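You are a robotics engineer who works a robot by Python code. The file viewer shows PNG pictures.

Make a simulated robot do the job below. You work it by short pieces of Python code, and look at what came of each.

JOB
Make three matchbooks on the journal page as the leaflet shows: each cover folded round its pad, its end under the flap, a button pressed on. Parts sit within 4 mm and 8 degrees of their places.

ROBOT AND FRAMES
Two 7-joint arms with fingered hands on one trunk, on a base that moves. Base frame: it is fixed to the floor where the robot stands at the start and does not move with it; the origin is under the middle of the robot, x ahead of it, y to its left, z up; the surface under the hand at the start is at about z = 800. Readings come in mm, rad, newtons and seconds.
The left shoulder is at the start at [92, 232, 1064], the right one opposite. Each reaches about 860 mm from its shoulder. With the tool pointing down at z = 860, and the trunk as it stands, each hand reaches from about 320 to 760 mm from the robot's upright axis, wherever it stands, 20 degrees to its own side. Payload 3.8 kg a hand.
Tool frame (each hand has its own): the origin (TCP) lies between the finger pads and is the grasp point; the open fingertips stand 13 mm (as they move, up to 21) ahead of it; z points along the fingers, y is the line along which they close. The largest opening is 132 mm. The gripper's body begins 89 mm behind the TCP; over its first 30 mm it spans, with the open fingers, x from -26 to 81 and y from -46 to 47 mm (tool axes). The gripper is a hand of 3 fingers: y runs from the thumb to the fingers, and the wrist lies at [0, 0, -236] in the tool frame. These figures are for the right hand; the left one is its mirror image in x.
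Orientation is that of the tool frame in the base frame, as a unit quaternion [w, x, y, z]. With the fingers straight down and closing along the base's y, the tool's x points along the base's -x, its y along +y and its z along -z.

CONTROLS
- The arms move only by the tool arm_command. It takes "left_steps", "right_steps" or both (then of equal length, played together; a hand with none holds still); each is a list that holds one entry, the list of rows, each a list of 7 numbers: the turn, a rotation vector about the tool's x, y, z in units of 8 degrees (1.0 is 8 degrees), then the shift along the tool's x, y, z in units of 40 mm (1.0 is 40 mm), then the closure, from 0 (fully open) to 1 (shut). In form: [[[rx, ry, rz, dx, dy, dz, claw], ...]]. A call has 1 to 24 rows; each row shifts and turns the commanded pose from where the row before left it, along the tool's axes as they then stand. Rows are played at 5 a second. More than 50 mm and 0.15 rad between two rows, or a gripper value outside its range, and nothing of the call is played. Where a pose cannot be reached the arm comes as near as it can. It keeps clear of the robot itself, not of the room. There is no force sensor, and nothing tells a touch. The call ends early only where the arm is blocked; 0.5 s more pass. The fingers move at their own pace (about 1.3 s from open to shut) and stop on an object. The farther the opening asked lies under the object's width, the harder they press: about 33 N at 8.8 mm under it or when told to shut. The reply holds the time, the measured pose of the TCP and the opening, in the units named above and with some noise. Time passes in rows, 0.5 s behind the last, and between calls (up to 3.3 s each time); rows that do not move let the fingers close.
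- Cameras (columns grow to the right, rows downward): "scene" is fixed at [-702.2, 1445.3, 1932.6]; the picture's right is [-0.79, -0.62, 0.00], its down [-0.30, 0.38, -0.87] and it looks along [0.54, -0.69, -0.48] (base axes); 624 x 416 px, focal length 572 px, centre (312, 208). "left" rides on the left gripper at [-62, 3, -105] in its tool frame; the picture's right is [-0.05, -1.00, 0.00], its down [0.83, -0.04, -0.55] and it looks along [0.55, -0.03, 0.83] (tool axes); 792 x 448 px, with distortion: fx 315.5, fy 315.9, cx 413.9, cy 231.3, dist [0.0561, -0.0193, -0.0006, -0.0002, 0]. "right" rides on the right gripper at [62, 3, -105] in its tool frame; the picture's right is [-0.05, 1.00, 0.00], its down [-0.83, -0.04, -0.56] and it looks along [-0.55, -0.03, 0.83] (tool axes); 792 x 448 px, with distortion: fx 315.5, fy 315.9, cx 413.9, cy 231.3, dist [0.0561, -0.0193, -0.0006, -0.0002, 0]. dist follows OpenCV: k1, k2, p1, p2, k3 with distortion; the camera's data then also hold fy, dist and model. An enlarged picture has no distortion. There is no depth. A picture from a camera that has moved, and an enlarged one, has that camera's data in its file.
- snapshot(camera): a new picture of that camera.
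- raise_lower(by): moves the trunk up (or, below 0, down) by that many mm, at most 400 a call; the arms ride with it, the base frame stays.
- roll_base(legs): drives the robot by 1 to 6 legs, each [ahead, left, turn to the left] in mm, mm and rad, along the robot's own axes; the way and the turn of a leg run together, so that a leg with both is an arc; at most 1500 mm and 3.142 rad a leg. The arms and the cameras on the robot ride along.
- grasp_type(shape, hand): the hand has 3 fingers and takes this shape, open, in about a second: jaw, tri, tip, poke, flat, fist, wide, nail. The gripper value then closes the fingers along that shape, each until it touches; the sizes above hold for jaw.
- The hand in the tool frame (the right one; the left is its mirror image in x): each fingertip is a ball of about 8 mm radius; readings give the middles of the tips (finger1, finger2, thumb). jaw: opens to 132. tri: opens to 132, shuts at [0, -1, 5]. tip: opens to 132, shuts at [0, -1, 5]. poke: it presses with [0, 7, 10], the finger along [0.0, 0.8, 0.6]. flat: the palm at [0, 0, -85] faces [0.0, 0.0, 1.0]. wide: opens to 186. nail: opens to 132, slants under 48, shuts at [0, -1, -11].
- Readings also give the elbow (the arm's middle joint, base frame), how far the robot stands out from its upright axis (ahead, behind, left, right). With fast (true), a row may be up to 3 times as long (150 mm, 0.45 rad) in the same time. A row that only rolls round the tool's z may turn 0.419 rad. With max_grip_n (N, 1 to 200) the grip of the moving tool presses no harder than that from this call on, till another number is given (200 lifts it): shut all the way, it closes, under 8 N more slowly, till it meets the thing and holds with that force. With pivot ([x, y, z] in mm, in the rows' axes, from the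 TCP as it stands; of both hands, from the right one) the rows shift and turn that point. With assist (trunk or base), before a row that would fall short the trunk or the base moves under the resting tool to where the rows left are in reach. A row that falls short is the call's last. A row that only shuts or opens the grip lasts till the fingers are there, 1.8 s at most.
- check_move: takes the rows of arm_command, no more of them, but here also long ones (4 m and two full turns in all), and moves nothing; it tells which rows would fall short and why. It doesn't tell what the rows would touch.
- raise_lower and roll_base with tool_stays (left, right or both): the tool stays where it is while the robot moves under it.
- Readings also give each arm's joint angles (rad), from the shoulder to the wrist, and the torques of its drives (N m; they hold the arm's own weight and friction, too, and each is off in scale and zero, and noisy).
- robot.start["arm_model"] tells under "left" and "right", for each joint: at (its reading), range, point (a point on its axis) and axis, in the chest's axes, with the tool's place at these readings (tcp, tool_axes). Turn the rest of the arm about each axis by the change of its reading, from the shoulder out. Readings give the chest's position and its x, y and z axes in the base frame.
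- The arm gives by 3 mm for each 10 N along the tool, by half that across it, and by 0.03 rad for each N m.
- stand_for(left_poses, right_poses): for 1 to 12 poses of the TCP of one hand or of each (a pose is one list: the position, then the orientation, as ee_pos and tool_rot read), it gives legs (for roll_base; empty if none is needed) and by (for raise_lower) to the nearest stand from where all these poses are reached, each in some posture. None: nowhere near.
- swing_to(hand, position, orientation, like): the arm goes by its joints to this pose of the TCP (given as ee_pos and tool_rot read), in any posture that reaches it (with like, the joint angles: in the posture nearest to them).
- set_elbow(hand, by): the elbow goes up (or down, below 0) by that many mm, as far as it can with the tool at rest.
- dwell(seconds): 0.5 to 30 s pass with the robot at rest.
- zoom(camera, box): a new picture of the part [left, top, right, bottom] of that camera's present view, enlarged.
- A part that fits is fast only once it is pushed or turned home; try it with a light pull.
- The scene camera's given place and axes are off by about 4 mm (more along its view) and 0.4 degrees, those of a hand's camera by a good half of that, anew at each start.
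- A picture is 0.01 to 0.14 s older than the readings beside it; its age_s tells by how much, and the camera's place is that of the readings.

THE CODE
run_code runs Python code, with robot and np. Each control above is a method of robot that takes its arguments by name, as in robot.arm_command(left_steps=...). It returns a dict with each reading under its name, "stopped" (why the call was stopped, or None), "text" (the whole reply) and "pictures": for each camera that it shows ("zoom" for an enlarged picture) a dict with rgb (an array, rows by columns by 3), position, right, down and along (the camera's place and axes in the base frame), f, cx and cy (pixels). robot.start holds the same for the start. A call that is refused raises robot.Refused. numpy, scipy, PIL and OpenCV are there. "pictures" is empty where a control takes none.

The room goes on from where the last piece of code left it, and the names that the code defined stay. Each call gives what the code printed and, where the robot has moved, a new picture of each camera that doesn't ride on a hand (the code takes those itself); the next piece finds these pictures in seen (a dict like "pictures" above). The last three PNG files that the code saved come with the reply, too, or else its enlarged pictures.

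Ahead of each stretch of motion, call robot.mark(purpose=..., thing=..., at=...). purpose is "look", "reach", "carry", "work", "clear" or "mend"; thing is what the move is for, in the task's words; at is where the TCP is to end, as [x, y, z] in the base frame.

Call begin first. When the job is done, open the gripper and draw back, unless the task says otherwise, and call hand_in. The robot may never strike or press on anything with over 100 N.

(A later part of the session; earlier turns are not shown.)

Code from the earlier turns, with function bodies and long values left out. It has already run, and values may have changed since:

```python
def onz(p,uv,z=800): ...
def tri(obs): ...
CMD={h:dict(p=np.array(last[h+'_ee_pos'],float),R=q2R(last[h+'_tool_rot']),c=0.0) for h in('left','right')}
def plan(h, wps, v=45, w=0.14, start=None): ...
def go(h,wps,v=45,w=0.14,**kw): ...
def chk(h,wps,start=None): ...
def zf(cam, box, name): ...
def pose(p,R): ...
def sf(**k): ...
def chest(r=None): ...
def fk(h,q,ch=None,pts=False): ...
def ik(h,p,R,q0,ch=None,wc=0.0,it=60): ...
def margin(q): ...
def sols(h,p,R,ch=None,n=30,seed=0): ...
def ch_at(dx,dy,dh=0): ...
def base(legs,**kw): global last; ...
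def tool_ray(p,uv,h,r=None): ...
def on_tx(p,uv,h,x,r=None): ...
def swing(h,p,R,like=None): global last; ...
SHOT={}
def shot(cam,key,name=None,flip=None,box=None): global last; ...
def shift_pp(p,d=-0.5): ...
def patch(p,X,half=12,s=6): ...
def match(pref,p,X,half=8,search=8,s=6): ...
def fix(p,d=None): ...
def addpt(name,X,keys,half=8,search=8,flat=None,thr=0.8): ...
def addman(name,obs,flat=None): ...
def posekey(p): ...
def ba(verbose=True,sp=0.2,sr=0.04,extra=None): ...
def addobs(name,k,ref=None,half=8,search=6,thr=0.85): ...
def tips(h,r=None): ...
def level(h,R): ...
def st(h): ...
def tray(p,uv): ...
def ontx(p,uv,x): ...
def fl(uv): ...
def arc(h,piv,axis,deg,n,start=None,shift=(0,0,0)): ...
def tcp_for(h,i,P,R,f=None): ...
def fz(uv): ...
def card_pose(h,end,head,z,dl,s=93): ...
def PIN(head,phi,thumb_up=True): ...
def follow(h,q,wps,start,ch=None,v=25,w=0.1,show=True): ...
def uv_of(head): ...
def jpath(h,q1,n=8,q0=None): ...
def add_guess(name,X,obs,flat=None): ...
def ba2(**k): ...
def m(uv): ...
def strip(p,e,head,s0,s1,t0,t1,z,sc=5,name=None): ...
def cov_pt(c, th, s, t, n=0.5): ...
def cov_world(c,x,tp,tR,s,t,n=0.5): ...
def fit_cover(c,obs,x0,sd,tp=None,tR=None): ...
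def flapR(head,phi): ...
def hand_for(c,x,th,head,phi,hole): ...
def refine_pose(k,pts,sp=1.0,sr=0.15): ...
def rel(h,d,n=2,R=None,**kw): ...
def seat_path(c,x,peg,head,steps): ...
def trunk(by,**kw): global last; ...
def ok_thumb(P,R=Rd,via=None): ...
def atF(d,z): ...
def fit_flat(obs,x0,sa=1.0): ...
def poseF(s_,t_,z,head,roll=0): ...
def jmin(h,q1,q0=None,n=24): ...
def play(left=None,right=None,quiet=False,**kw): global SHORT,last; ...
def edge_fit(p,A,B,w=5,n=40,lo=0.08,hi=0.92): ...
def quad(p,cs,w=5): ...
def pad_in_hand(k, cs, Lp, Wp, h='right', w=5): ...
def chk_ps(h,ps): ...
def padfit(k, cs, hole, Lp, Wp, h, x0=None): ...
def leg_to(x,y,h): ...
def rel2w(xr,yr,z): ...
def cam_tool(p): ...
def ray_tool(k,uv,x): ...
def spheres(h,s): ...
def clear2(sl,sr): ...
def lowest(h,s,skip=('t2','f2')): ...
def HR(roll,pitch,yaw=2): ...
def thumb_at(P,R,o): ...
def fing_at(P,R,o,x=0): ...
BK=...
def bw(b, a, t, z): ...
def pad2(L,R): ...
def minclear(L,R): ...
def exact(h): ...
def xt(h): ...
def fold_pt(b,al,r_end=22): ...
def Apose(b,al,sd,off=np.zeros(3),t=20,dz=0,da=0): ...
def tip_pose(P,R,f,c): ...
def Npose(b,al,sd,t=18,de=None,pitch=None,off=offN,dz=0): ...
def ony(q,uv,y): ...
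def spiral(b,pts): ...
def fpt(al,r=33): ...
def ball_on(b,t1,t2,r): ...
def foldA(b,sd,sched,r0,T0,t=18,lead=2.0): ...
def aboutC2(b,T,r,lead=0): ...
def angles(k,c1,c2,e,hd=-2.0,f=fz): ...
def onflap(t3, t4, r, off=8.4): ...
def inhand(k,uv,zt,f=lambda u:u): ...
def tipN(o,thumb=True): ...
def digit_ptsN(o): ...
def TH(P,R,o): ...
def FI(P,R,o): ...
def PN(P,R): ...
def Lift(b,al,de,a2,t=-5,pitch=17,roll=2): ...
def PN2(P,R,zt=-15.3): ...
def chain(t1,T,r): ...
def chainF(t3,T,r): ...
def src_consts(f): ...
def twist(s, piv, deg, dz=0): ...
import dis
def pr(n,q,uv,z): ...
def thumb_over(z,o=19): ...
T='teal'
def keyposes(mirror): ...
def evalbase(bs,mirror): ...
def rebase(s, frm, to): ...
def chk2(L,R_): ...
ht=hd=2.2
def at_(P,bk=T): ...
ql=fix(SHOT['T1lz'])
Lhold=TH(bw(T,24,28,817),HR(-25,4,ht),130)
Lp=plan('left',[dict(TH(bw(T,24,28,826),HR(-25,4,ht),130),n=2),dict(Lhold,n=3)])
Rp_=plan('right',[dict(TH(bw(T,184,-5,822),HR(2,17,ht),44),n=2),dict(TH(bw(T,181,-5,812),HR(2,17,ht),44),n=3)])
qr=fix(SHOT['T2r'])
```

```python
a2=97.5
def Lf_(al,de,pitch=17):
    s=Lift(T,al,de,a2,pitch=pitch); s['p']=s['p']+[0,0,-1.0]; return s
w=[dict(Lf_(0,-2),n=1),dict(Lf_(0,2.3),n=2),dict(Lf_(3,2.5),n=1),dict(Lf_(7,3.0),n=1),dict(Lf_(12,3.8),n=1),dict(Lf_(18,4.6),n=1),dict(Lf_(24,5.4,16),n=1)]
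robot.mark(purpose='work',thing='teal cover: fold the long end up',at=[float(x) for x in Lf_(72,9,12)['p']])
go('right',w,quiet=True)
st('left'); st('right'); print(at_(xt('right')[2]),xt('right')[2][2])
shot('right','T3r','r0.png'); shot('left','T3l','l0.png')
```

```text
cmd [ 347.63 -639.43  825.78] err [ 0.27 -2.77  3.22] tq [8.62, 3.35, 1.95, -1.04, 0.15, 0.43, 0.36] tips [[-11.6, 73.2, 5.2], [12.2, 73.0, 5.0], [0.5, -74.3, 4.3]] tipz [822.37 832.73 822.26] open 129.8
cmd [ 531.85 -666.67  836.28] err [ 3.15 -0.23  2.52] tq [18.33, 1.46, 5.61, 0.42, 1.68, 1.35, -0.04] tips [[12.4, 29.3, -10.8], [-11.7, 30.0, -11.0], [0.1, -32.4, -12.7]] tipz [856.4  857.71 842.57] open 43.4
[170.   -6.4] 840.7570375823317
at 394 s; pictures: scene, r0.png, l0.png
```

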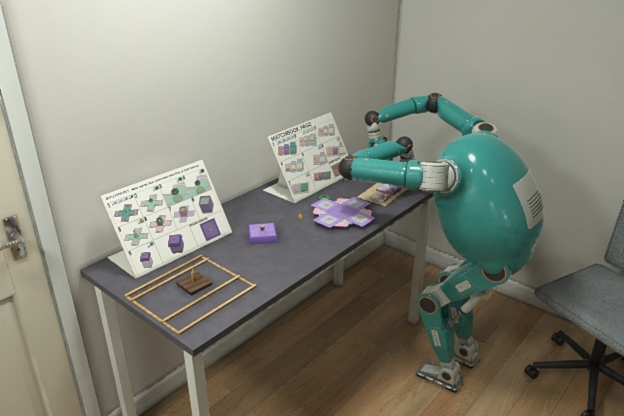

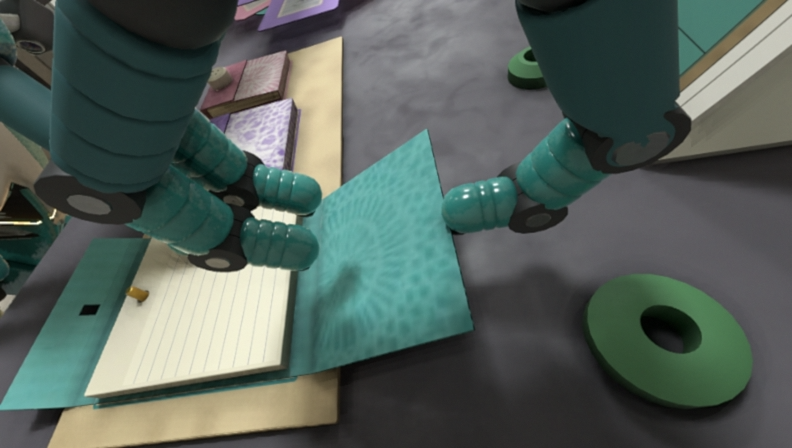

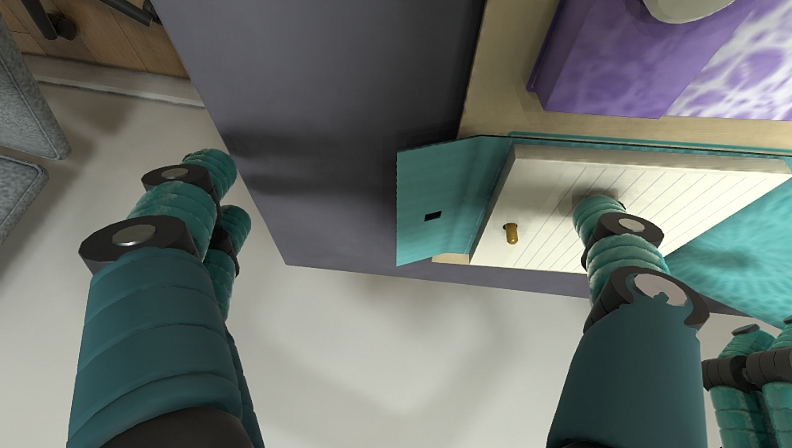

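```python
w=[dict(Lf_(al,de,pt),n=1) for al,de,pt in [(31,5.8,15.5),(38,6.4,15),(45,7.0,14.5),(52,7.6,14),(59,8.2,13.5),(66,8.7,12.8),(72,9,12)]]
Rp_=plan('right',w); print(minclear([CMD['left']],Rp_))
play(right=Rp_,quiet=True)
st('left'); st('right'); print(at_(xt('right')[2]),xt('right')[2][2])
shot('right','T4r','r0.png'); shot('left','T4l','l0.png')
```

```text
(38.6, 't0', 'f1')
cmd [ 347.63 -639.43  825.78] err [ 2.17 -1.47  3.82] tq [8.91, 3.05, 1.94, -0.64, 0.58, 0.25, 0.38] tips [[-11.6, 73.2, 5.2], [12.2, 73.0, 5.0], [0.0, -75.1, 4.5]] tipz [822.97 833.33 822.43] open 129.8
cmd [ 489.12 -668.31  868.23] err [-0.02 -0.69  0.87] tq [19.32, 1.94, 7.3, -1.74, 0.24, 0.17, -0.01] tips [[12.4, 29.3, -10.8], [-11.7, 30.0, -11.0], [0.3, -32.2, -11.1]] tipz [885.26 886.46 873.3 ] open 42.5
[124.4  -4.9] 872.4703727457721
at 396 s; pictures: scene, r0.png, l0.png
```

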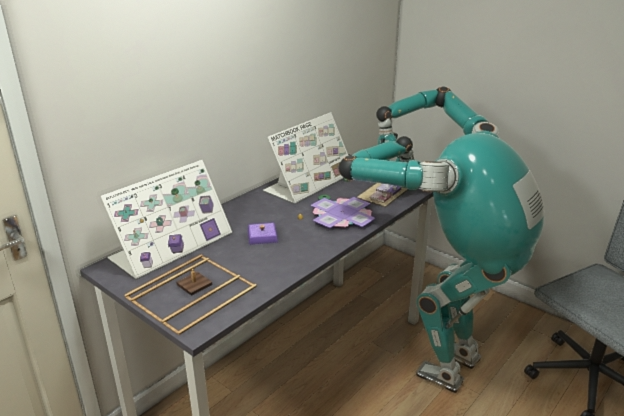

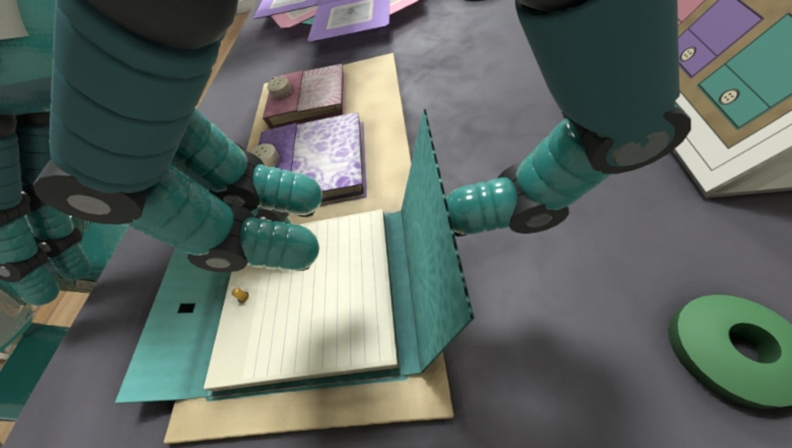

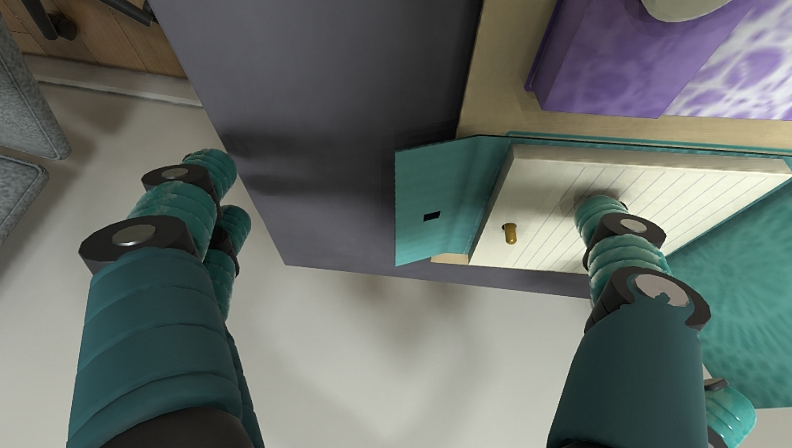

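```python
angles('T4r',(399,376),(421,373),(472,319),hd=2.2,f=fl)
qr=fix(SHOT['T4r'])
for n,uv,z in [('C2 right',(421,373),807.2),('pad far right top',(396,367),814.5),('peg top',(237,293),823.5),('C2 left',(401,212),807.2),('page near right',(165,443),806.7),('page far right',(452,417),806.7)]: print(n,at_(onz(qr,fl(uv),z)),onz(qr,fl(uv),z).round(1))
print(chain(0,90,22),chain(100,116,26),chain(50,100,24))
dis.dis(chain)
print(PN(bw(T,97,-5,829),HR(6,0,ht))['p'],PN2(bw(T,97,-5,829),HR(6,0,ht))['p'])
```

```text
T4r C1 [ 485.  -709.9  807.2] spine 10.8 mm at 12, panel 74.7 mm at 73, outer 62
C2 right [ 95.4 -45.6] [ 495.4 -709.1  807.2]
pad far right top [ 85.  -43.4] [ 484.9 -707.3  814.5]
peg top [1.2 0.5] [ 399.5 -666.7  823.5]
C2 left [95.4 48.1] [ 491.8 -615.5  807.2]
page near right [-31.1 -63.3] [ 369.7 -731.6  806.7]
page far right [106.2 -63.2] [ 506.8 -726.2  806.7]
[11. 22.] [-13.31  34.2 ] [ 2.9  32.06]
  3           RESUME                   0
              LOAD_GLOBAL              0 (np)
              LOAD_ATTR                3 (array + NULL|self)
              LOAD_CONST               1 (11)
              LOAD_GLOBAL              0 (np)
              LOAD_ATTR                5 (cos + NULL|self)
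              LOAD_GLOBAL              0 (np)
              LOAD_ATTR                7 (radians + NULL|self)
              LOAD_FAST                0 (t1)
              CALL                     1
              CALL                     1
              BINARY_OP                5 (*)
              LOAD_FAST                2 (r)
              LOAD_GLOBAL              0 (np)
              LOAD_ATTR                5 (cos + NULL|self)
              LOAD_GLOBAL              0 (np)
              LOAD_ATTR                7 (radians + NULL|self)
              LOAD_FAST                1 (T)
              CALL                     1
              CALL                     1
              BINARY_OP                5 (*)
              BINARY_OP                0 (+)
              LOAD_CONST               1 (11)
              LOAD_GLOBAL              0 (np)
              LOAD_ATTR                9 (sin + NULL|self)
              LOAD_GLOBAL              0 (np)
              LOAD_ATTR                7 (radians + NULL|self)
              LOAD_FAST                0 (t1)
              CALL                     1
              CALL                     1
              BINARY_OP                5 (*)
              LOAD_FAST                2 (r)
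              LOAD_GLOBAL              0 (np)
              LOAD_ATTR                9 (sin + NULL|self)
              LOAD_GLOBAL              0 (np)
              LOAD_ATTR                7 (radians + NULL|self)
              LOAD_FAST                1 (T)
              CALL                     1
              CALL                     1
              BINARY_OP                5 (*)
              BINARY_OP                0 (+)
              BUILD_LIST               2
              CALL                     1
              RETURN_VALUE
[ 495.38 -667.29  817.76] [ 495.36 -666.87  813.78]
at 396 s; pictures: none, as the robot has not moved
```

```python
C2=np.array([95.6,809.4])
def thumb_on(C,Tdeg,r,off=8.3):
    t=np.radians(Tdeg); return C+r*np.array([np.cos(t),np.sin(t)])+off*np.array([np.sin(t),-np.cos(t)])
w=[]
for Td,r,o,pt,rl in [(79,55,40,9,3),(85,41,33,5,4.5),(89,28,24,2,6),(90,20,16,0,6)]:
    P=thumb_on(C2,Td,r); w.append(dict(TH(bw(T,P[0],-5,P[1]),HR(rl,pt,ht),o),n=2 if r>25 else 1))
pin=PN(bw(T,95.4,-5,829.3),HR(6,0,ht))
w+= [dict(pin,n=2),dict(pin,n=1)]
Rp_=plan('right',w); print(minclear([CMD['left']],Rp_),[s['p'].round(0).tolist() for s in Rp_])
robot.mark(purpose='work',thing='teal cover: fold the spine up round the pad',at=[float(x) for x in pin['p']])
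play(right=Rp_,quiet=True,max_grip_n=20)
st('left'); st('right'); print([at_(p) for p in xt('right')],xt('right')[:,2])
shot('right','T5r','r0.png'); shot('left','T5l','l0.png')
```

```text
(18.4, 't1', 'f1') [[485.0, -668.0, 862.0], [482.0, -668.0, 855.0], [480.0, -668.0, 848.0], [479.0, -668.0, 840.0], [480.0, -668.0, 833.0], [481.0, -668.0, 827.0], [485.0, -668.0, 818.0], [489.0, -668.0, 818.0], [494.0, -667.0, 818.0], [494.0, -667.0, 818.0]]
cmd [ 347.63 -639.43  825.78] err [ 2.67 -1.37  4.02] tq [8.42, 2.3, 1.9, -0.32, 0.81, 0.08, 0.28] tips [[-11.6, 73.2, 5.2], [12.2, 73.0, 5.0], [-0.4, -73.4, 3.1]] tipz [822.87 833.28 824.07] open 129.9
cmd [ 493.78 -667.35  818.06] err [ 0.12 -0.35 -0.86] tq [18.98, 2.56, 7.23, -0.88, 0.11, -0.02, 0.08] tips [[12.1, 10.1, -15.5], [-11.7, 10.0, -15.8], [0.2, -9.8, -17.2]] tipz [831.28 834.2  834.27] open 12.6
[array([ 84.6, -17.6]), array([84.7,  6.1]), array([104.5,  -5.9])] [831.26 834.15 834.22]
at 399 s; pictures: scene, r0.png, l0.png
```

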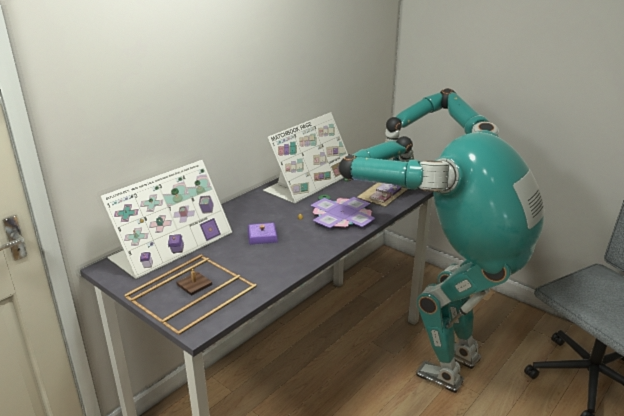

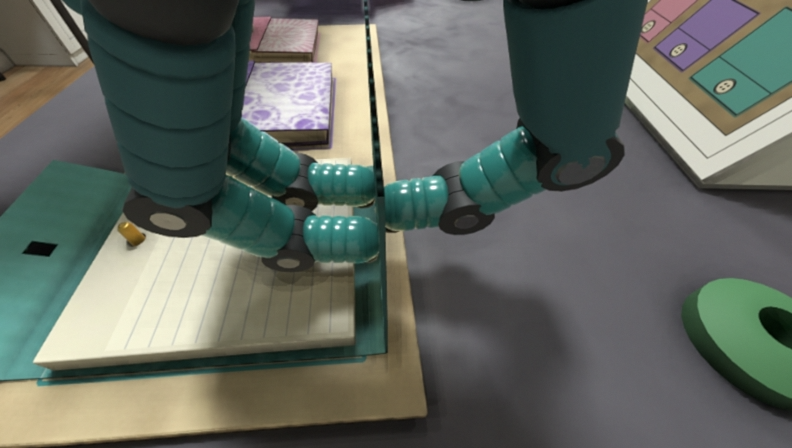

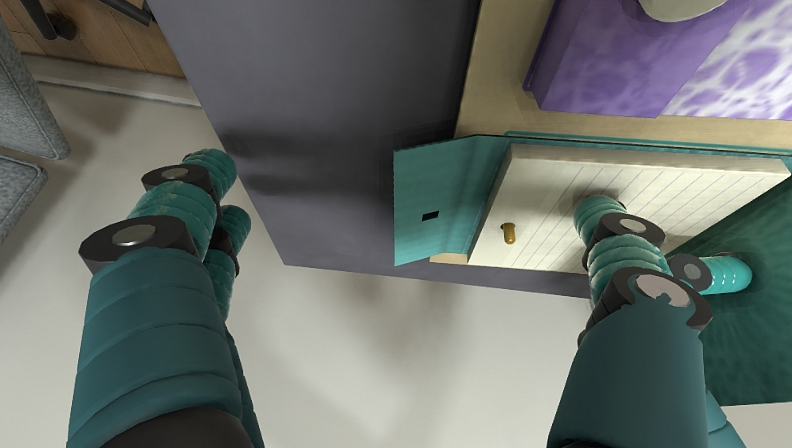

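```python
C1=np.array([84.8,807.2])
def chainpath(seq,r=24):
    w=[]
    for t1,Td,pt in seq:
        P=C1+chain(t1,Td,r); w.append(dict(PN2(bw(T,P[0],-5,P[1]),HR(6,pt,ht)),n=1))
    return w
for seq in [[(28,91,-1),(45,94,-2),(60,98,-4),(75,103,-6),(88,109,-8),(100,116,-10)],[(28,90,0),(45,91,0),(60,94,0),(75,98,-1),(88,103,-2),(100,109,-3)]]:
    Rp_=plan('right',chainpath(seq)); print([clear2(CMD['left'],s) for s in Rp_])
print(xt('left').round(1))
```

```text
[(27.3, 't1', 'f1'), (26.2, 't1', 'f1'), (23.8, 't1', 'f1'), (21.1, 't1', 'f1'), (18.1, 't1', 'f1'), (15.0, 't1', 'f1')]
[(28.1, 't1', 'f1'), (27.9, 't1', 'f1'), (26.5, 't1', 'f1'), (24.2, 't1', 'f1'), (21.4, 't1', 'f1'), (18.7, 't1', 'f1')]
[[ 276.1 -634.1  822.1]
 [ 277.5 -655.5  832.5]
 [ 423.1 -638.1  822.7]]
at 399 s; pictures: none, as the robot has not moved
```

```python
seq=[(28,91,-1),(45,94,-2),(60,98,-4),(75,103,-6),(88,109,-8),(100,116,-10)]
Rp_=plan('right',chainpath(seq))
play(right=Rp_,quiet=True)
st('left'); st('right'); print([at_(p) for p in xt('right')],xt('right')[:,2])
shot('right','T6r','r0.png'); shot('right','T6rz','r1.png',box=[792-500,448-400,792-260,448-240]); shot('left','T6l','l0.png')
```

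```text
cmd [ 347.63 -639.43  825.78] err [ 2.37 -1.27  4.12] tq [8.82, 2.7, 2.19, -0.37, 0.54, 0.07, 0.32] tips [[-11.6, 73.2, 5.2], [12.2, 73.0, 5.0], [-0.4, -73.4, 3.1]] tipz [823.11 833.47 824.05] open 130.3
cmd [ 473.39 -667.72  824.62] err [2.21 0.32 1.78] tq [13.54, 0.36, 4.86, 0.76, 1.22, -0.59, 0.22] tips [[11.1, 7.5, -11.7], [-12.9, 8.7, -11.9], [-0.2, -8.3, -14.8]] tipz [835.29 837.83 842.4 ] open 2.1
[array([ 67.9, -16.2]), array([66.2,  7.6]), array([82.7, -5.3])] [835.96 838.4  843.01]
at 400 s; pictures: scene, r0.png, r1.png, l0.png
```

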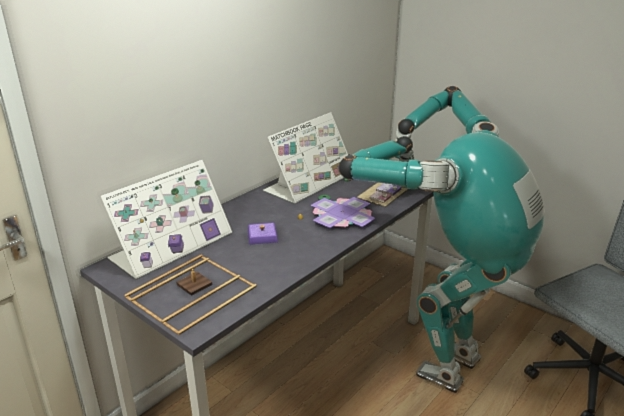

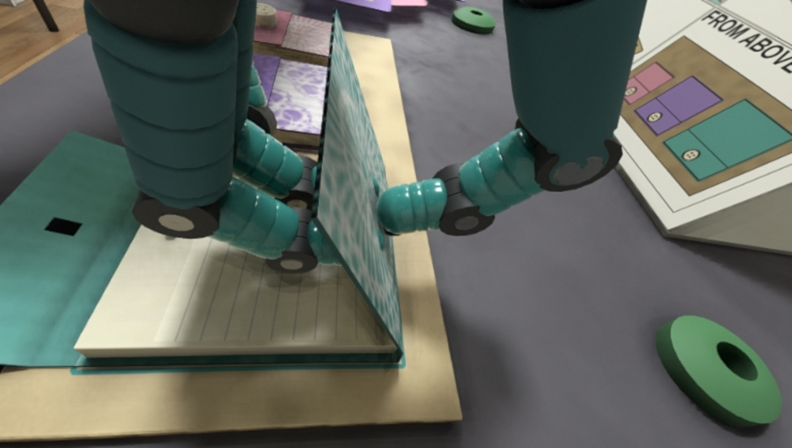

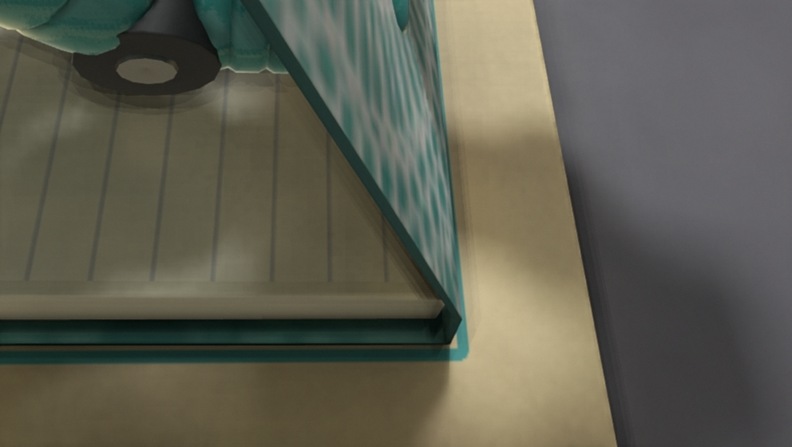

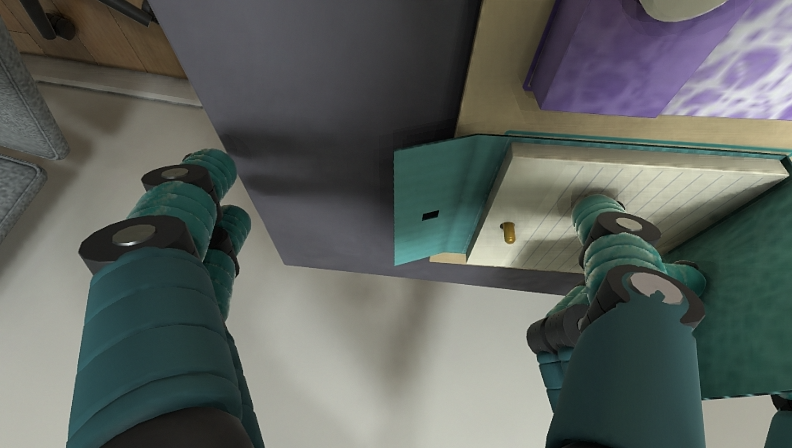

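```python
angles('T6rz',(450,343),(461,320),(245,0),hd=2.2)
angles('T6r',(398,362),(403,353),(318,212),hd=2.2,f=fl)
qr=fix(SHOT['T6rz'])
print('pad far right top',at_(onz(qr,fz((443,302)),814.5)),'C1',at_(onz(qr,fz((450,343)),807.2)))
```

```text
T6rz C1 [ 485.7 -710.8  807.2] spine 9.3 mm at 95, panel 68.8 mm at 115, outer 20
T6r C1 [ 485.4 -710.9  807.2] spine 10.0 mm at 93, panel 75.5 mm at 114, outer 21
pad far right top [ 83.4 -44.2] C1 [ 85.6 -46.9]
at 400 s; pictures: none, as the robot has not moved
```

```python
def panel_clear(h,s,C,Td,Lp_=75.3,W=94,skip=()):
    cs,rs,ns=spheres(h,s); t=np.radians(Td); best=(1e9,None)
    for c_,r_,n_ in zip(cs,rs,ns):
        if n_ in skip: continue
        a_,l_=at_(c_); d=np.array([a_-C[0],c_[2]-C[1]])
        u_=d@[np.cos(t),np.sin(t)]; v_=d@[np.sin(t),-np.cos(t)]
        dd=np.linalg.norm([u_-np.clip(u_,0,Lp_),v_,l_-np.clip(l_,-W/2,W/2)])-r_
        if dd<best[0]: best=(round(float(dd),1),n_)
    return best
C2f=np.array([88.5,817.7])
def TP(Td,r,off,lane,R_,o): 
    P=thumb_on(C2f,Td,r,off); return TH(bw(T,P[0],lane,P[1]),R_,o)
RA=HR(24,16,ht+18)
rw=[(114,dict(TP(114,26,7,-5.5,HR(7,-7,ht),14),n=1)),(114,dict(TP(114,30,9.5,-7,HR(9,-3,ht+2),30),n=1)),(114,dict(TP(114,35,11,-11,HR(12,2,ht+5),47),n=1)),(114,dict(TP(114,39,11,-16,HR(15,6,ht+8),64),n=1)),(114,dict(TP(114,43,11,-22,HR(18,10,ht+12),82),n=1)),(114,dict(TP(114,45,10,-27,HR(21,13,ht+15),100),n=1)),(117,dict(TP(117,46,8.5,-29,RA,116),n=1)),(122,dict(TP(122,46,8.3,-29,RA,124),n=1))]
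rw+=[(Td,dict(TP(Td,46,8.3,-29,RA,124),n=1)) for Td in [128,135,143,152,161,169,175]]
rw+=[(180,dict(TH(bw(T,42.5,-29,824.0),RA,124),n=1))]
Rp_=plan('right',[s for _,s in rw]); Ts=[t for t,_ in rw]
lw=[dict(CMD['left'],n=7),dict(TH(bw(T,23,29,828),HR(-25,4,ht),128),n=1),dict(TH(bw(T,12,33,841),HR(-23,0,ht),112),n=1),dict(TH(bw(T,-4,34,848),HR(-19,-5,ht),94),n=1),dict(TH(bw(T,-18,30,851),HR(-14,-10,ht),76),n=1),dict(TH(bw(T,-26,25,851),HR(-9,-14,ht),58),n=1),dict(FI(bw(T,-84,18,830),HR(-5,-18,ht),42),n=2),dict(FI(bw(T,-74,14,820),HR(-3,-22,ht),42),n=2)]
Lp=plan('left',lw); print(len(Lp),len(Rp_))
for l,r,Td in zip(Lp,Rp_,Ts):
    print(Td,clear2(l,r),'L-panel',panel_clear('left',l,C2f,Td),'R-panel',panel_clear('right',r,C2f,Td,skip=('t2',)),'lowR',lowest('right',r,skip=('t2','t1')),'lowL',lowest('left',l,skip=()))
print(chk2(Lp,Rp_))
```

```text
16 16
114 (14.4, 't1', 'f1') L-panel (28.7, 't1') R-panel (15.1, 'f2') lowR (830.0, 'f2') lowL (809.0, 't2')
114 (18.7, 't1', 'f2') L-panel (28.7, 't1') R-panel (20.4, 't1') lowR (836.0, 'f2') lowL (809.0, 't2')
114 (28.9, 't1', 'f2') L-panel (28.7, 't1') R-panel (21.7, 't1') lowR (845.0, 'f2') lowL (809.0, 't2')
114 (46.3, 't1', 'f2') L-panel (28.7, 't1') R-panel (15.6, 't1') lowR (854.0, 'f2') lowL (809.0, 't2')
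114 (67.0, 't1', 't2') L-panel (28.7, 't1') R-panel (16.4, 't1') lowR (866.0, 'f2') lowL (809.0, 't2')
114 (69.8, 't1', 't2') L-panel (28.7, 't1') R-panel (15.0, 't1') lowR (876.0, 'f2') lowL (809.0, 't2')
117 (68.7, 't1', 't2') L-panel (24.9, 't0') R-panel (13.8, 't1') lowR (886.0, 'f2') lowL (809.0, 't2')
122 (64.6, 't2', 't2') L-panel (14.8, 't0') R-panel (14.1, 't1') lowR (886.0, 'f2') lowL (820.0, 't2')
128 (68.4, 't2', 't2') L-panel (17.6, 't1') R-panel (15.1, 't1') lowR (884.0, 'f2') lowL (827.0, 'f2')
135 (75.4, 't2', 't2') L-panel (26.7, 't1') R-panel (16.3, 't1') lowR (881.0, 'f2') lowL (825.0, 'f2')
143 (79.2, 't2', 't2') L-panel (35.8, 't1') R-panel (17.1, 't1') lowR (877.0, 'f2') lowL (823.0, 'f2')
152 (74.1, 'box', 'f1') L-panel (35.0, 't2') R-panel (17.7, 't1') lowR (872.0, 'f2') lowL (822.0, 'f2')
161 (64.6, 'box', 'f1') L-panel (30.3, 't2') R-panel (17.7, 't1') lowR (866.0, 'f2') lowL (823.0, 'f2')
169 (55.4, 'box', 'f1') L-panel (30.9, 't2') R-panel (17.4, 't1') lowR (860.0, 'f2') lowL (821.0, 'f2')
175 (50.7, 'box', 'f1') L-panel (32.0, 't2') R-panel (16.9, 't1') lowR (855.0, 'f2') lowL (816.0, 'f2')
180 (46.6, 'box', 'f0') L-panel (32.1, 't2') R-panel (14.3, 't1') lowR (849.0, 'f2') lowL (811.0, 'f2')
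every row is in reach
at 400 s; pictures: scene
```

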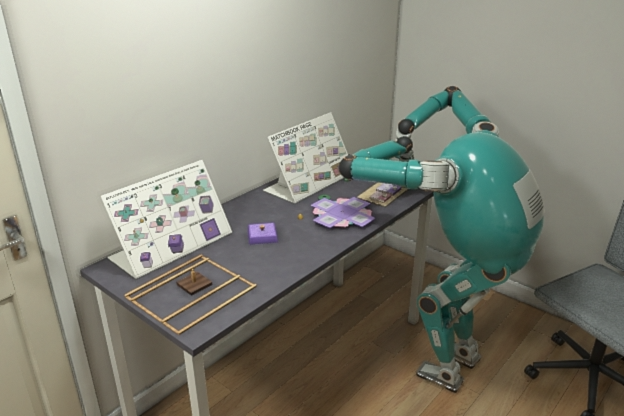

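```python
robot.mark(purpose='work',thing='teal cover: fold the long end flat over the pad',at=[float(x) for x in Rp_[-1]['p']])
play(right=Rp_[:7],quiet=True,max_grip_n=200)
st('left'); st('right'); print([at_(p) for p in xt('right')],xt('right')[:,2])
shot('right','T7r','r0.png'); shot('left','T7l','l0.png')
```

```text
cmd [ 347.63 -639.43  825.78] err [ 2.17 -1.37  4.02] tq [8.76, 2.84, 1.98, -0.45, 0.62, 0.29, 0.33] tips [[-11.6, 73.2, 5.2], [12.2, 73.0, 5.0], [-0.4, -73.4, 3.1]] tipz [823.05 833.45 823.9 ] open 130.2
cmd [ 415.61 -716.71  884.53] err [-0.01  0.01  0.17] tq [15.25, 2.14, 7.09, -1.51, 0.35, 0.08, 0.02] tips [[12.1, 49.8, 4.5], [-11.4, 51.4, 4.4], [0.2, -50.1, 3.3]] tipz [889.53 899.36 868.08] open 98.4
[array([-30.2, -74.2]), array([-35.7, -53.5]), array([ 59.6, -34.1])] [888.67 898.44 867.32]
at 403 s; pictures: scene, r0.png, l0.png
```

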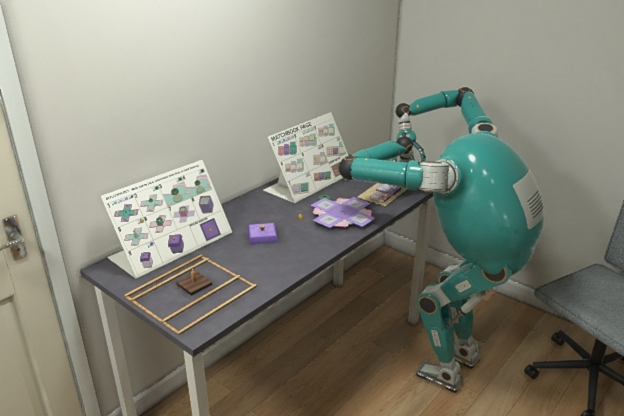

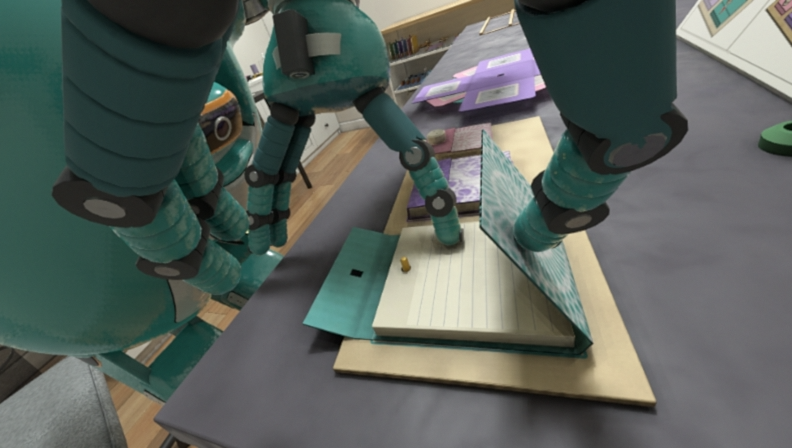

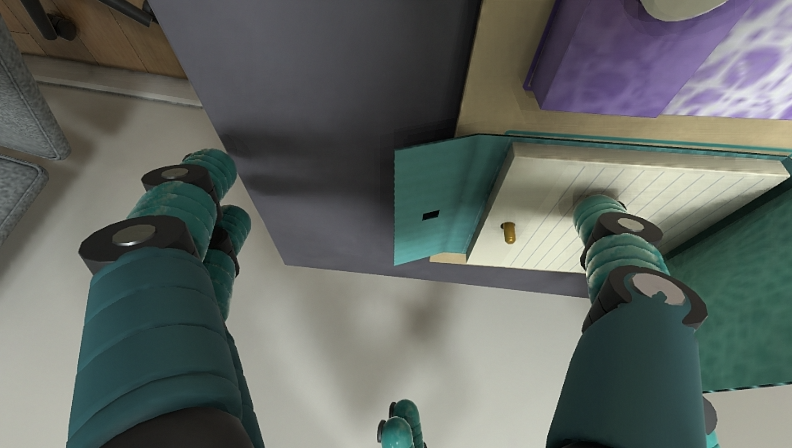

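```python
shot('right','T8r','r0.png'); st('right'); print([at_(p) for p in xt('right')],xt('right')[:,2])
shot('right','T8rz','r1.png',box=[792-640,448-380,792-440,448-210])
angles('T7r',(585,354),(592,343),(479,227),hd=2.2,f=fl)
```

```text
cmd [ 415.61 -716.71  884.53] err [-0.01  0.01  0.17] tq [15.25, 2.14, 7.09, -1.51, 0.35, 0.08, 0.02] tips [[12.1, 49.8, 4.5], [-11.4, 51.4, 4.4], [0.2, -50.1, 3.3]] tipz [889.53 899.36 868.08] open 98.4
[array([-30.1, -74.1]), array([-35.7, -53.4]), array([ 59.7, -34.1])] [888.5  898.26 867.14]
T7r C1 [ 486.5 -712.   807.2] spine 8.4 mm at 74, panel 74.5 mm at 119, outer 45
at 403 s; pictures: r0.png, r1.png
```

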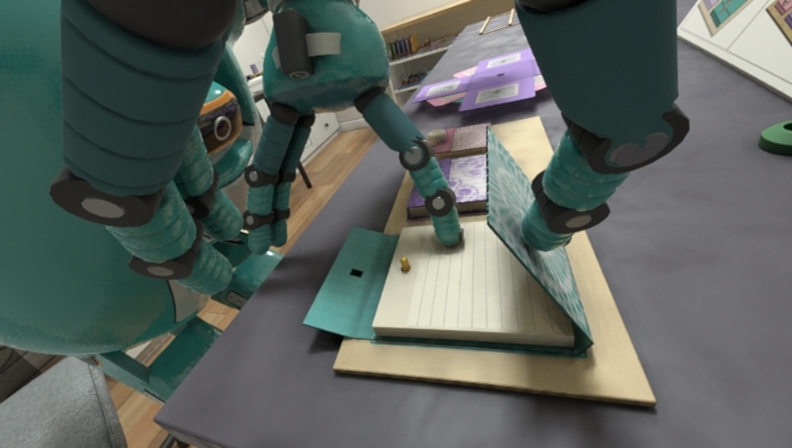

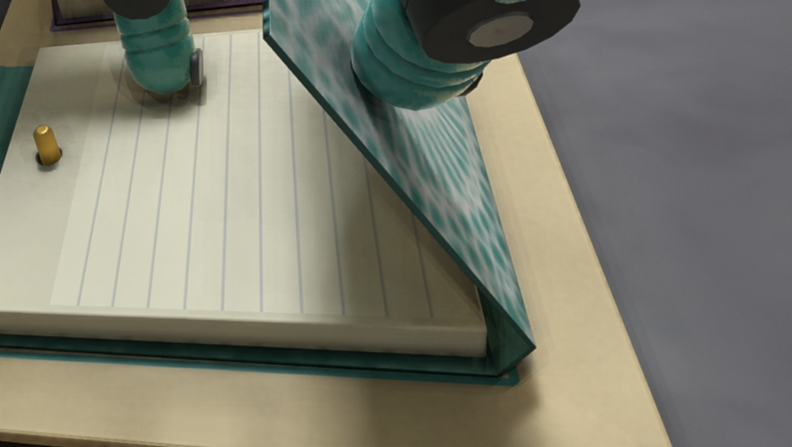

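```python
angles('T8rz',(497,375),(535,349),(264,36),hd=2.2)
qr=fix(SHOT['T8rz']); print('C1',at_(onz(qr,fz((497,375)),807.2)),'pad top',at_(onz(qr,fz((486,327)),814.5)),'peg',at_(onz(qr,fz((43,131)),823.5)))
```

```text
T8rz C1 [ 484.1 -712.2  807.2] spine 9.2 mm at 56, panel 75.0 mm at 117, outer 60
C1 [ 84.  -48.3] pad top [ 83.1 -44.3] peg [-0.2 -1. ]
at 403 s; pictures: none, as the robot has not moved
```

```python
C2f=np.array([88.8,817.3])
rw=[(117,dict(TP(118,46,8.5,-29,RA,122),n=2)),(120,dict(TP(121,46,8.3,-29,RA,124),n=1))]
rw+=[(Td,dict(TP(Td,46,8.3,-29,RA,124),n=1)) for Td in [126,133,141,150,159,167,173,177]]
rw+=[(180,dict(TH(bw(T,42.8,-29,823.0),RA,124),n=1)),(180,dict(TH(bw(T,42.8,-29,823.0),RA,124),n=1))]
Rp_=plan('right',[s for _,s in rw]); Ts=[117]+[t for t,_ in rw]
lw=[dict(TH(bw(T,23,29,828),HR(-25,4,ht),124),n=1),dict(TH(bw(T,14,32,840),HR(-24,2,ht),112),n=1),dict(TH(bw(T,2,33,848),HR(-21,-2,ht),100),n=1),dict(TH(bw(T,-10,32,853),HR(-18,-6,ht),88),n=1),dict(TH(bw(T,-20,29,856),HR(-14,-10,ht),76),n=1),dict(TH(bw(T,-27,25,858),HR(-10,-13,ht),64),n=1),dict(FI(bw(T,-90,20,850),HR(-7,-16,ht),46),n=2),dict(FI(bw(T,-80,16,838),HR(-4,-20,ht),42),n=3),dict(FI(bw(T,-72,14,826),HR(-3,-22,ht),42),n=3)]
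Lp=plan('left',lw); print(len(Lp),len(Rp_))
for l,r,Td in zip(Lp,Rp_,Ts):
    print(Td,clear2(l,r),'L-panel',panel_clear('left',l,C2f,Td),'lowL',lowest('left',l,skip=()),l['p'].round(0))
t=chk2(Lp,Rp_); print(t)
if 'every row' in t:
    play(left=Lp,right=Rp_,quiet=True)
    st('left'); st('right'); print([at_(p) for p in xt('right')],xt('right')[:,2]); print([at_(p) for p in xt('left')],xt('left')[:,2])
    shot('right','T9r','r0.png'); shot('left','T9l','l0.png')
```

```text
14 13
117 (66.8, 't1', 't2') L-panel (20.0, 't0') lowL (820.0, 't2') [ 350. -638.  837.]
117 (72.1, 't2', 't2') L-panel (26.2, 't1') lowL (831.0, 'f2') [ 346. -636.  846.]
120 (78.3, 't2', 't2') L-panel (34.9, 't1') lowL (831.0, 'f2') [ 340. -635.  850.]
126 (83.4, 't2', 't2') L-panel (41.3, 't1') lowL (829.0, 'f2') [ 334. -636.  851.]
133 (85.7, 't2', 't2') L-panel (46.2, 't1') lowL (828.0, 'f2') [ 330. -640.  852.]
141 (77.9, 'f1', 'f2') L-panel (48.0, 't2') lowL (829.0, 'f2') [ 330. -644.  853.]
150 (68.9, 'f2', 'f2') L-panel (39.6, 't1') lowL (835.0, 'f2') [ 335. -647.  850.]
159 (59.6, 'f2', 'f2') L-panel (39.0, 't2') lowL (841.0, 'f2') [ 340. -651.  848.]
167 (56.8, 'f2', 'f2') L-panel (42.2, 't2') lowL (837.0, 'f2') [ 343. -652.  845.]
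173 (54.7, 'f1', 'f2') L-panel (44.5, 't2') lowL (833.0, 'f2') [ 346. -653.  841.]
177 (52.4, 'f1', 'f2') L-panel (45.0, 't2') lowL (829.0, 'f2') [ 349. -654.  838.]
180 (50.6, 'f1', 'f2') L-panel (44.0, 't2') lowL (825.0, 'f2') [ 351. -654.  834.]
180 (50.2, 'f1', 'f2') L-panel (39.8, 't2') lowL (821.0, 'f2') [ 354. -655.  830.]
every row is in reach
cmd [ 356.82 -655.36  826.68] err [-0.22 -0.24  0.22] tq [11.35, 3.53, 4.91, -0.27, -0.34, 0.08, -0.06] tips [[-12.5, 28.5, -10.3], [11.9, 28.6, -10.6], [0.4, -29.8, -12.1]] tipz [825.03 826.56 849.34] open 41.6
cmd [ 379.64 -719.28  846.08] err [ 0.46 -1.02  3.02] tq [10.92, 2.06, 4.1, -0.84, -0.14, 0.35, 0.37] tips [[12.1, 69.9, 5.9], [-11.8, 69.4, 5.3], [0.3, -70.7, 3.7]] tipz [857.12 866.93 827.52] open 124.3
[array([-84.3, -84.4]), array([-88. , -62.9]), array([ 43.4, -32.2])] [855.68 865.47 825.96]
[array([-71.2,  28.4]), array([-71.8,   4. ]), array([-18.1,  15.8])] [823.95 825.45 848.18]
at 406 s; pictures: scene, r0.png, l0.png
```

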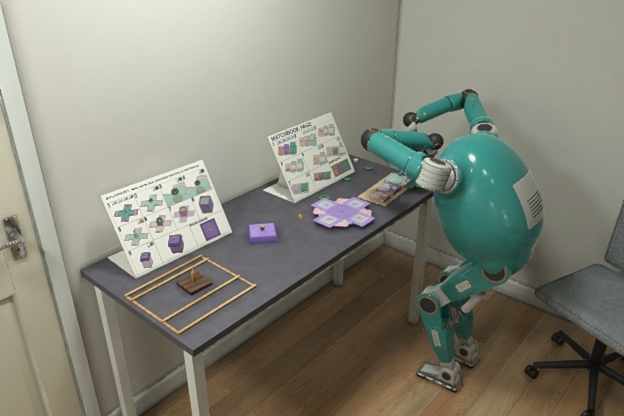

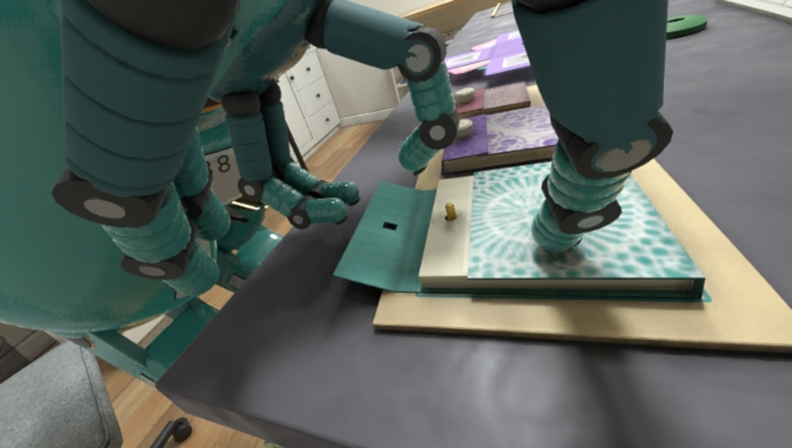

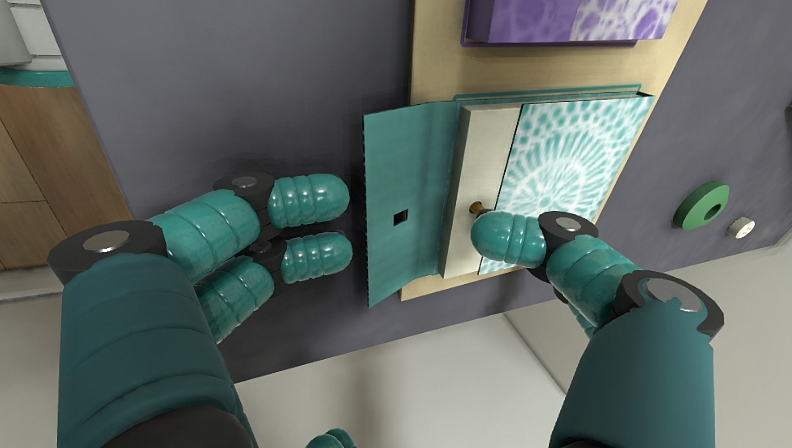

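```python
shot('right','T9rz','r0.png',box=[792-730,448-330,792-320,448-150])
shot('left','T9lz','l0.png',box=[330,80,680,320])
ql=fix(SHOT['T9l']); qr=fix(SHOT['T9r'])
for n,ul,ur in [('flap tip right',(369,307),(334,274)),('flap tip left',(363,113),(380,183)),('slot',(401,217),(390,226)),('peg top',(480,209),(450,204)),('end right',(479,274),(468,277)),('end left',(522,103),(473,170))]:
    t=tri([(ql,ul),(qr,fl(ur))]); print(n,at_(t[0]),t[0][2].round(1),round(t[1][0],1))
```

```text
flap tip right [-56.5 -46.4] 816.4 0.1
flap tip left [-56.2  49.1] 814.5 1.0
slot [-38.7   0.7] 809.4 0.4
peg top [-1.8  4. ] 818.5 0.5
end right [  9.9 -46.9] 814.0 0.6
end left [ 9.6 49.2] 814.4 0.1
at 406 s; pictures: r0.png, l0.png
```

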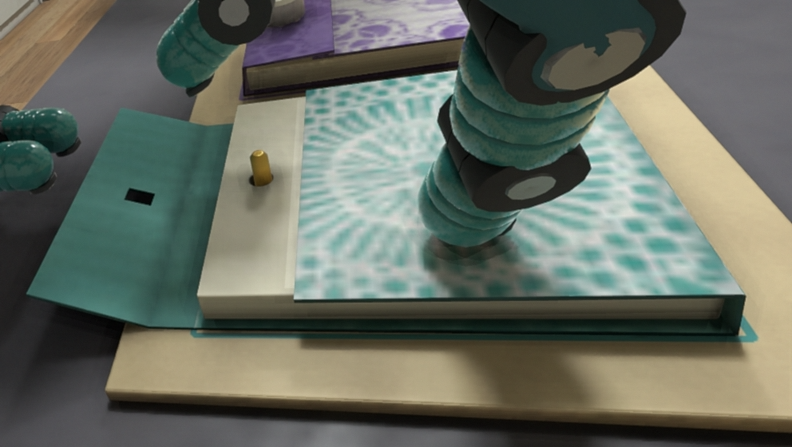

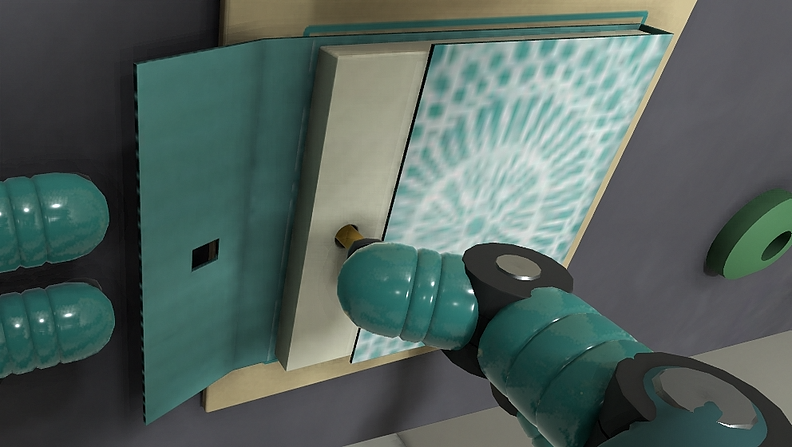

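```python
angles('T9rz',(738,335),(745,295),(294,299),hd=2.2)
print(chainF(0,90,25),chainF(93,107,25))
ln=17
w=[dict(FI(bw(T,-68,ln,815),HR(-3,-22,ht),42),n=1),dict(FI(bw(T,-65,ln,812.5),HR(-3,-22,ht),42),n=1),dict(FI(bw(T,-58,ln,812.8),HR(-3,-22,ht),42),n=1),dict(FI(bw(T,-50,ln,816.5),HR(-3,-21,ht),41),n=2),
   dict(FI(bw(T,-45.5,ln,821.5),HR(-3,-17,ht),36),n=1),dict(FI(bw(T,-41.5,ln,825.3),HR(-3,-12,ht),30),n=1),dict(FI(bw(T,-37,ln,828),HR(-3,-6,ht),23),n=2),dict(FI(bw(T,-34,ln,829),HR(-3,0,ht),15),n=2)]
pin=PN(bw(T,-25,ln,829),HR(-3,0,ht))
w+=[dict(pin,n=2),dict(pin,n=1)]
Lp=plan('left',w); print(len(Lp),minclear(Lp,[CMD['right']]))
t=chk2(Lp,[CMD['right']]); print(t)
if 'every row' in t:
    robot.mark(purpose='work',thing='teal cover: raise the flap',at=[float(x) for x in pin['p']])
    play(left=Lp,quiet=True,max_grip_n=20)
    st('left'); st('right'); print([at_(p) for p in xt('left')],xt('left')[:,2])
    shot('right','T10r','r0.png',box=[792-560,448-330,792-320,448-150]); shot('left','T10l','l0.png')
```

```text
T9rz C1 [ 484.2 -715.2  807.2] spine 10.0 mm at 95, panel 73.3 mm at 180, outer 85
[-12.  25.] [ 7.94 35.89]
14 (33.0, 'box', 'box')
every row is in reach
cmd [ 372.69 -651.76  817.72] err [ 1.01 -2.14  0.98] tq [12.71, 3.48, 4.9, -0.66, -0.34, -0.01, 0.02] tips [[-11.4, 9.3, -15.0], [11.9, 10.7, -15.1], [-0.3, -7.9, -16.4]] tipz [833.08 834.43 835.05] open 12.5
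cmd [ 379.64 -719.28  846.08] err [ 0.56 -0.52  3.02] tq [11.37, 1.09, 4.67, -0.79, 0.18, 0.33, 0.21] tips [[12.1, 69.9, 5.9], [-11.8, 69.4, 5.3], [0.3, -70.7, 3.7]] tipz [857.35 867.16 827.29] open 123.3
[array([-33.5,  28.5]), array([-34.8,   5.3]), array([-16.2,  17.6])] [832.79 834.12 834.77]
at 409 s; pictures: scene, r0.png, l0.png
```

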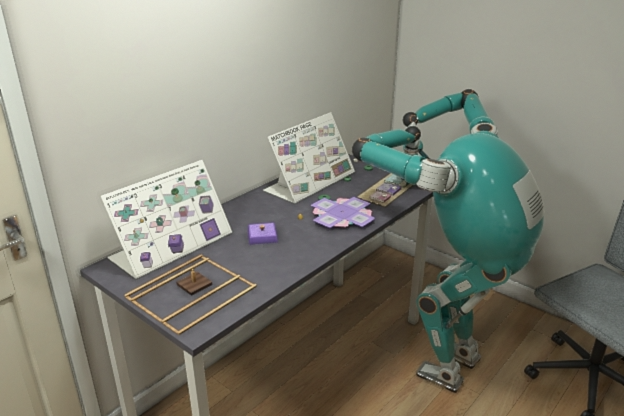

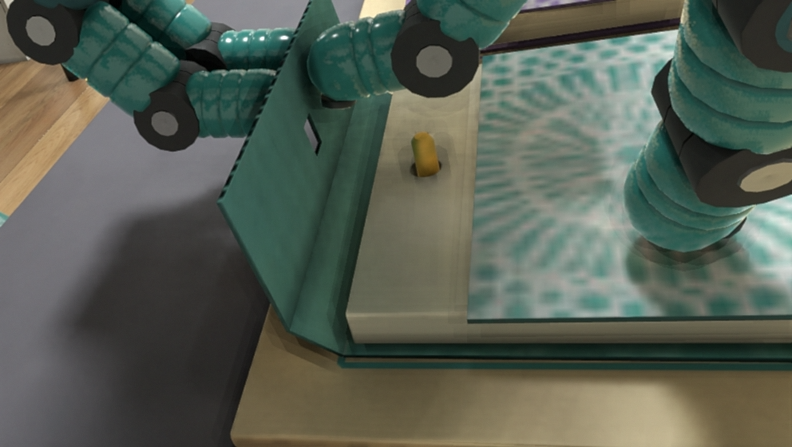

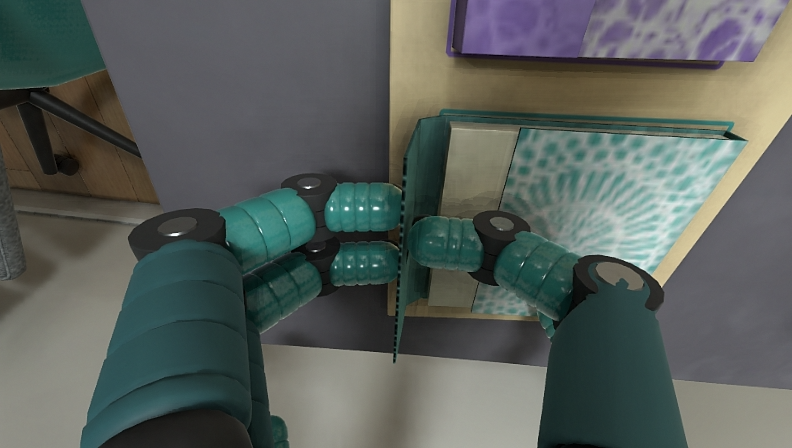

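```python
def side_pts(key,c0,pts,f=fz):
    q=fix(SHOT[key]); P0=onz(q,f(c0),807.2); u,v=uv_of(BK[T]['hd']); v=np.r_[np.array(v)[:2],0]; out=[np.r_[at_(P0),P0[2]]]
    o=np.array(q['position'])
    for uv in pts:
        d=onz(q,f(uv),807.2)-o; s=((P0-o)@v)/(d@v); P=o+s*d; out.append(np.r_[at_(P),P[2]])
    return np.array(out).round(1)
S=side_pts('T10r',(339,355),[(289,332),(219,202)]); print(S)
d1=S[1]-S[0]; d2=S[2]-S[1]
print('spine',np.hypot(d1[0],d1[2]),np.degrees(np.arctan2(d1[2],-d1[0])),'flap',np.hypot(d2[0],d2[2]),np.degrees(np.arctan2(d2[2],-d2[0])))
qr=fix(SHOT['T10r']); print('peg hole',at_(onz(qr,fz((426,168)),814.5)),'pad near',at_(onz(qr,fz((346,311)),814.5)))
```

```text
[[-14.5 -46.9 807.2]
 [-22.8 -46.9 813.6]
 [-26.8 -46.9 845.5]]
spine 10.480935072788101 37.63525375501725 flap 32.149805598168065 82.85287879898772
peg hole [-0.4  1.1] pad near [-12.2 -42.7]
at 409 s; pictures: none, as the robot has not moved
```

```python
C3=np.array([-14.5,807.2])
def flapP(t3,Td,r,sp=10.8):
    a_,b_=np.radians(t3),np.radians(Td)
    return C3+sp*np.array([-np.cos(a_),np.sin(a_)])+r*np.array([-np.cos(b_),np.sin(b_)])
print(flapP(38,83,19.5))
w=[]
for t3,Td,r,pt in [(52,88,19.8,1),(67,94,20.2,2.5),(82,101,20.6,4),(96,107,21,6)]:
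    P=flapP(t3,Td,r); w.append(dict(PN2(bw(T,P[0],ln,P[1]),HR(-3,pt,ht)),n=1)); print(P)
Lp=plan('left',w); print(minclear(Lp,[CMD['right']]))
robot.mark(purpose='work',thing='teal cover: fold the flap spine up',at=[float(x) for x in Lp[-1]['p']])
play(left=Lp,quiet=True)
st('left'); print([at_(p) for p in xt('left')],xt('left')[:,2])
shot('right','T11r','r0.png',box=[792-560,448-330,792-320,448-150]); shot('left','T11l','l0.png')
```

```text
[-25.39 833.2 ]
[-21.84 835.5 ]
[-17.31 837.29]
[-12.07 838.12]
[ -7.23 838.02]
(21.1, 'box', 'box')
cmd [ 388.86 -651.35  822.83] err [-0.86 -1.75  3.97] tq [11.35, 4.48, 3.71, -1.14, -0.77, 0.13, -0.07] tips [[-12.1, 7.1, -12.1], [11.7, 8.2, -12.3], [0.3, -6.0, -15.5]] tipz [838.92 840.53 841.55] open 1.7
[array([-15.8,  30.1]), array([-16.8,   6.3]), array([-2.4, 17.9])] [837.59 839.14 840.21]
at 410 s; pictures: scene, r0.png, l0.png
```

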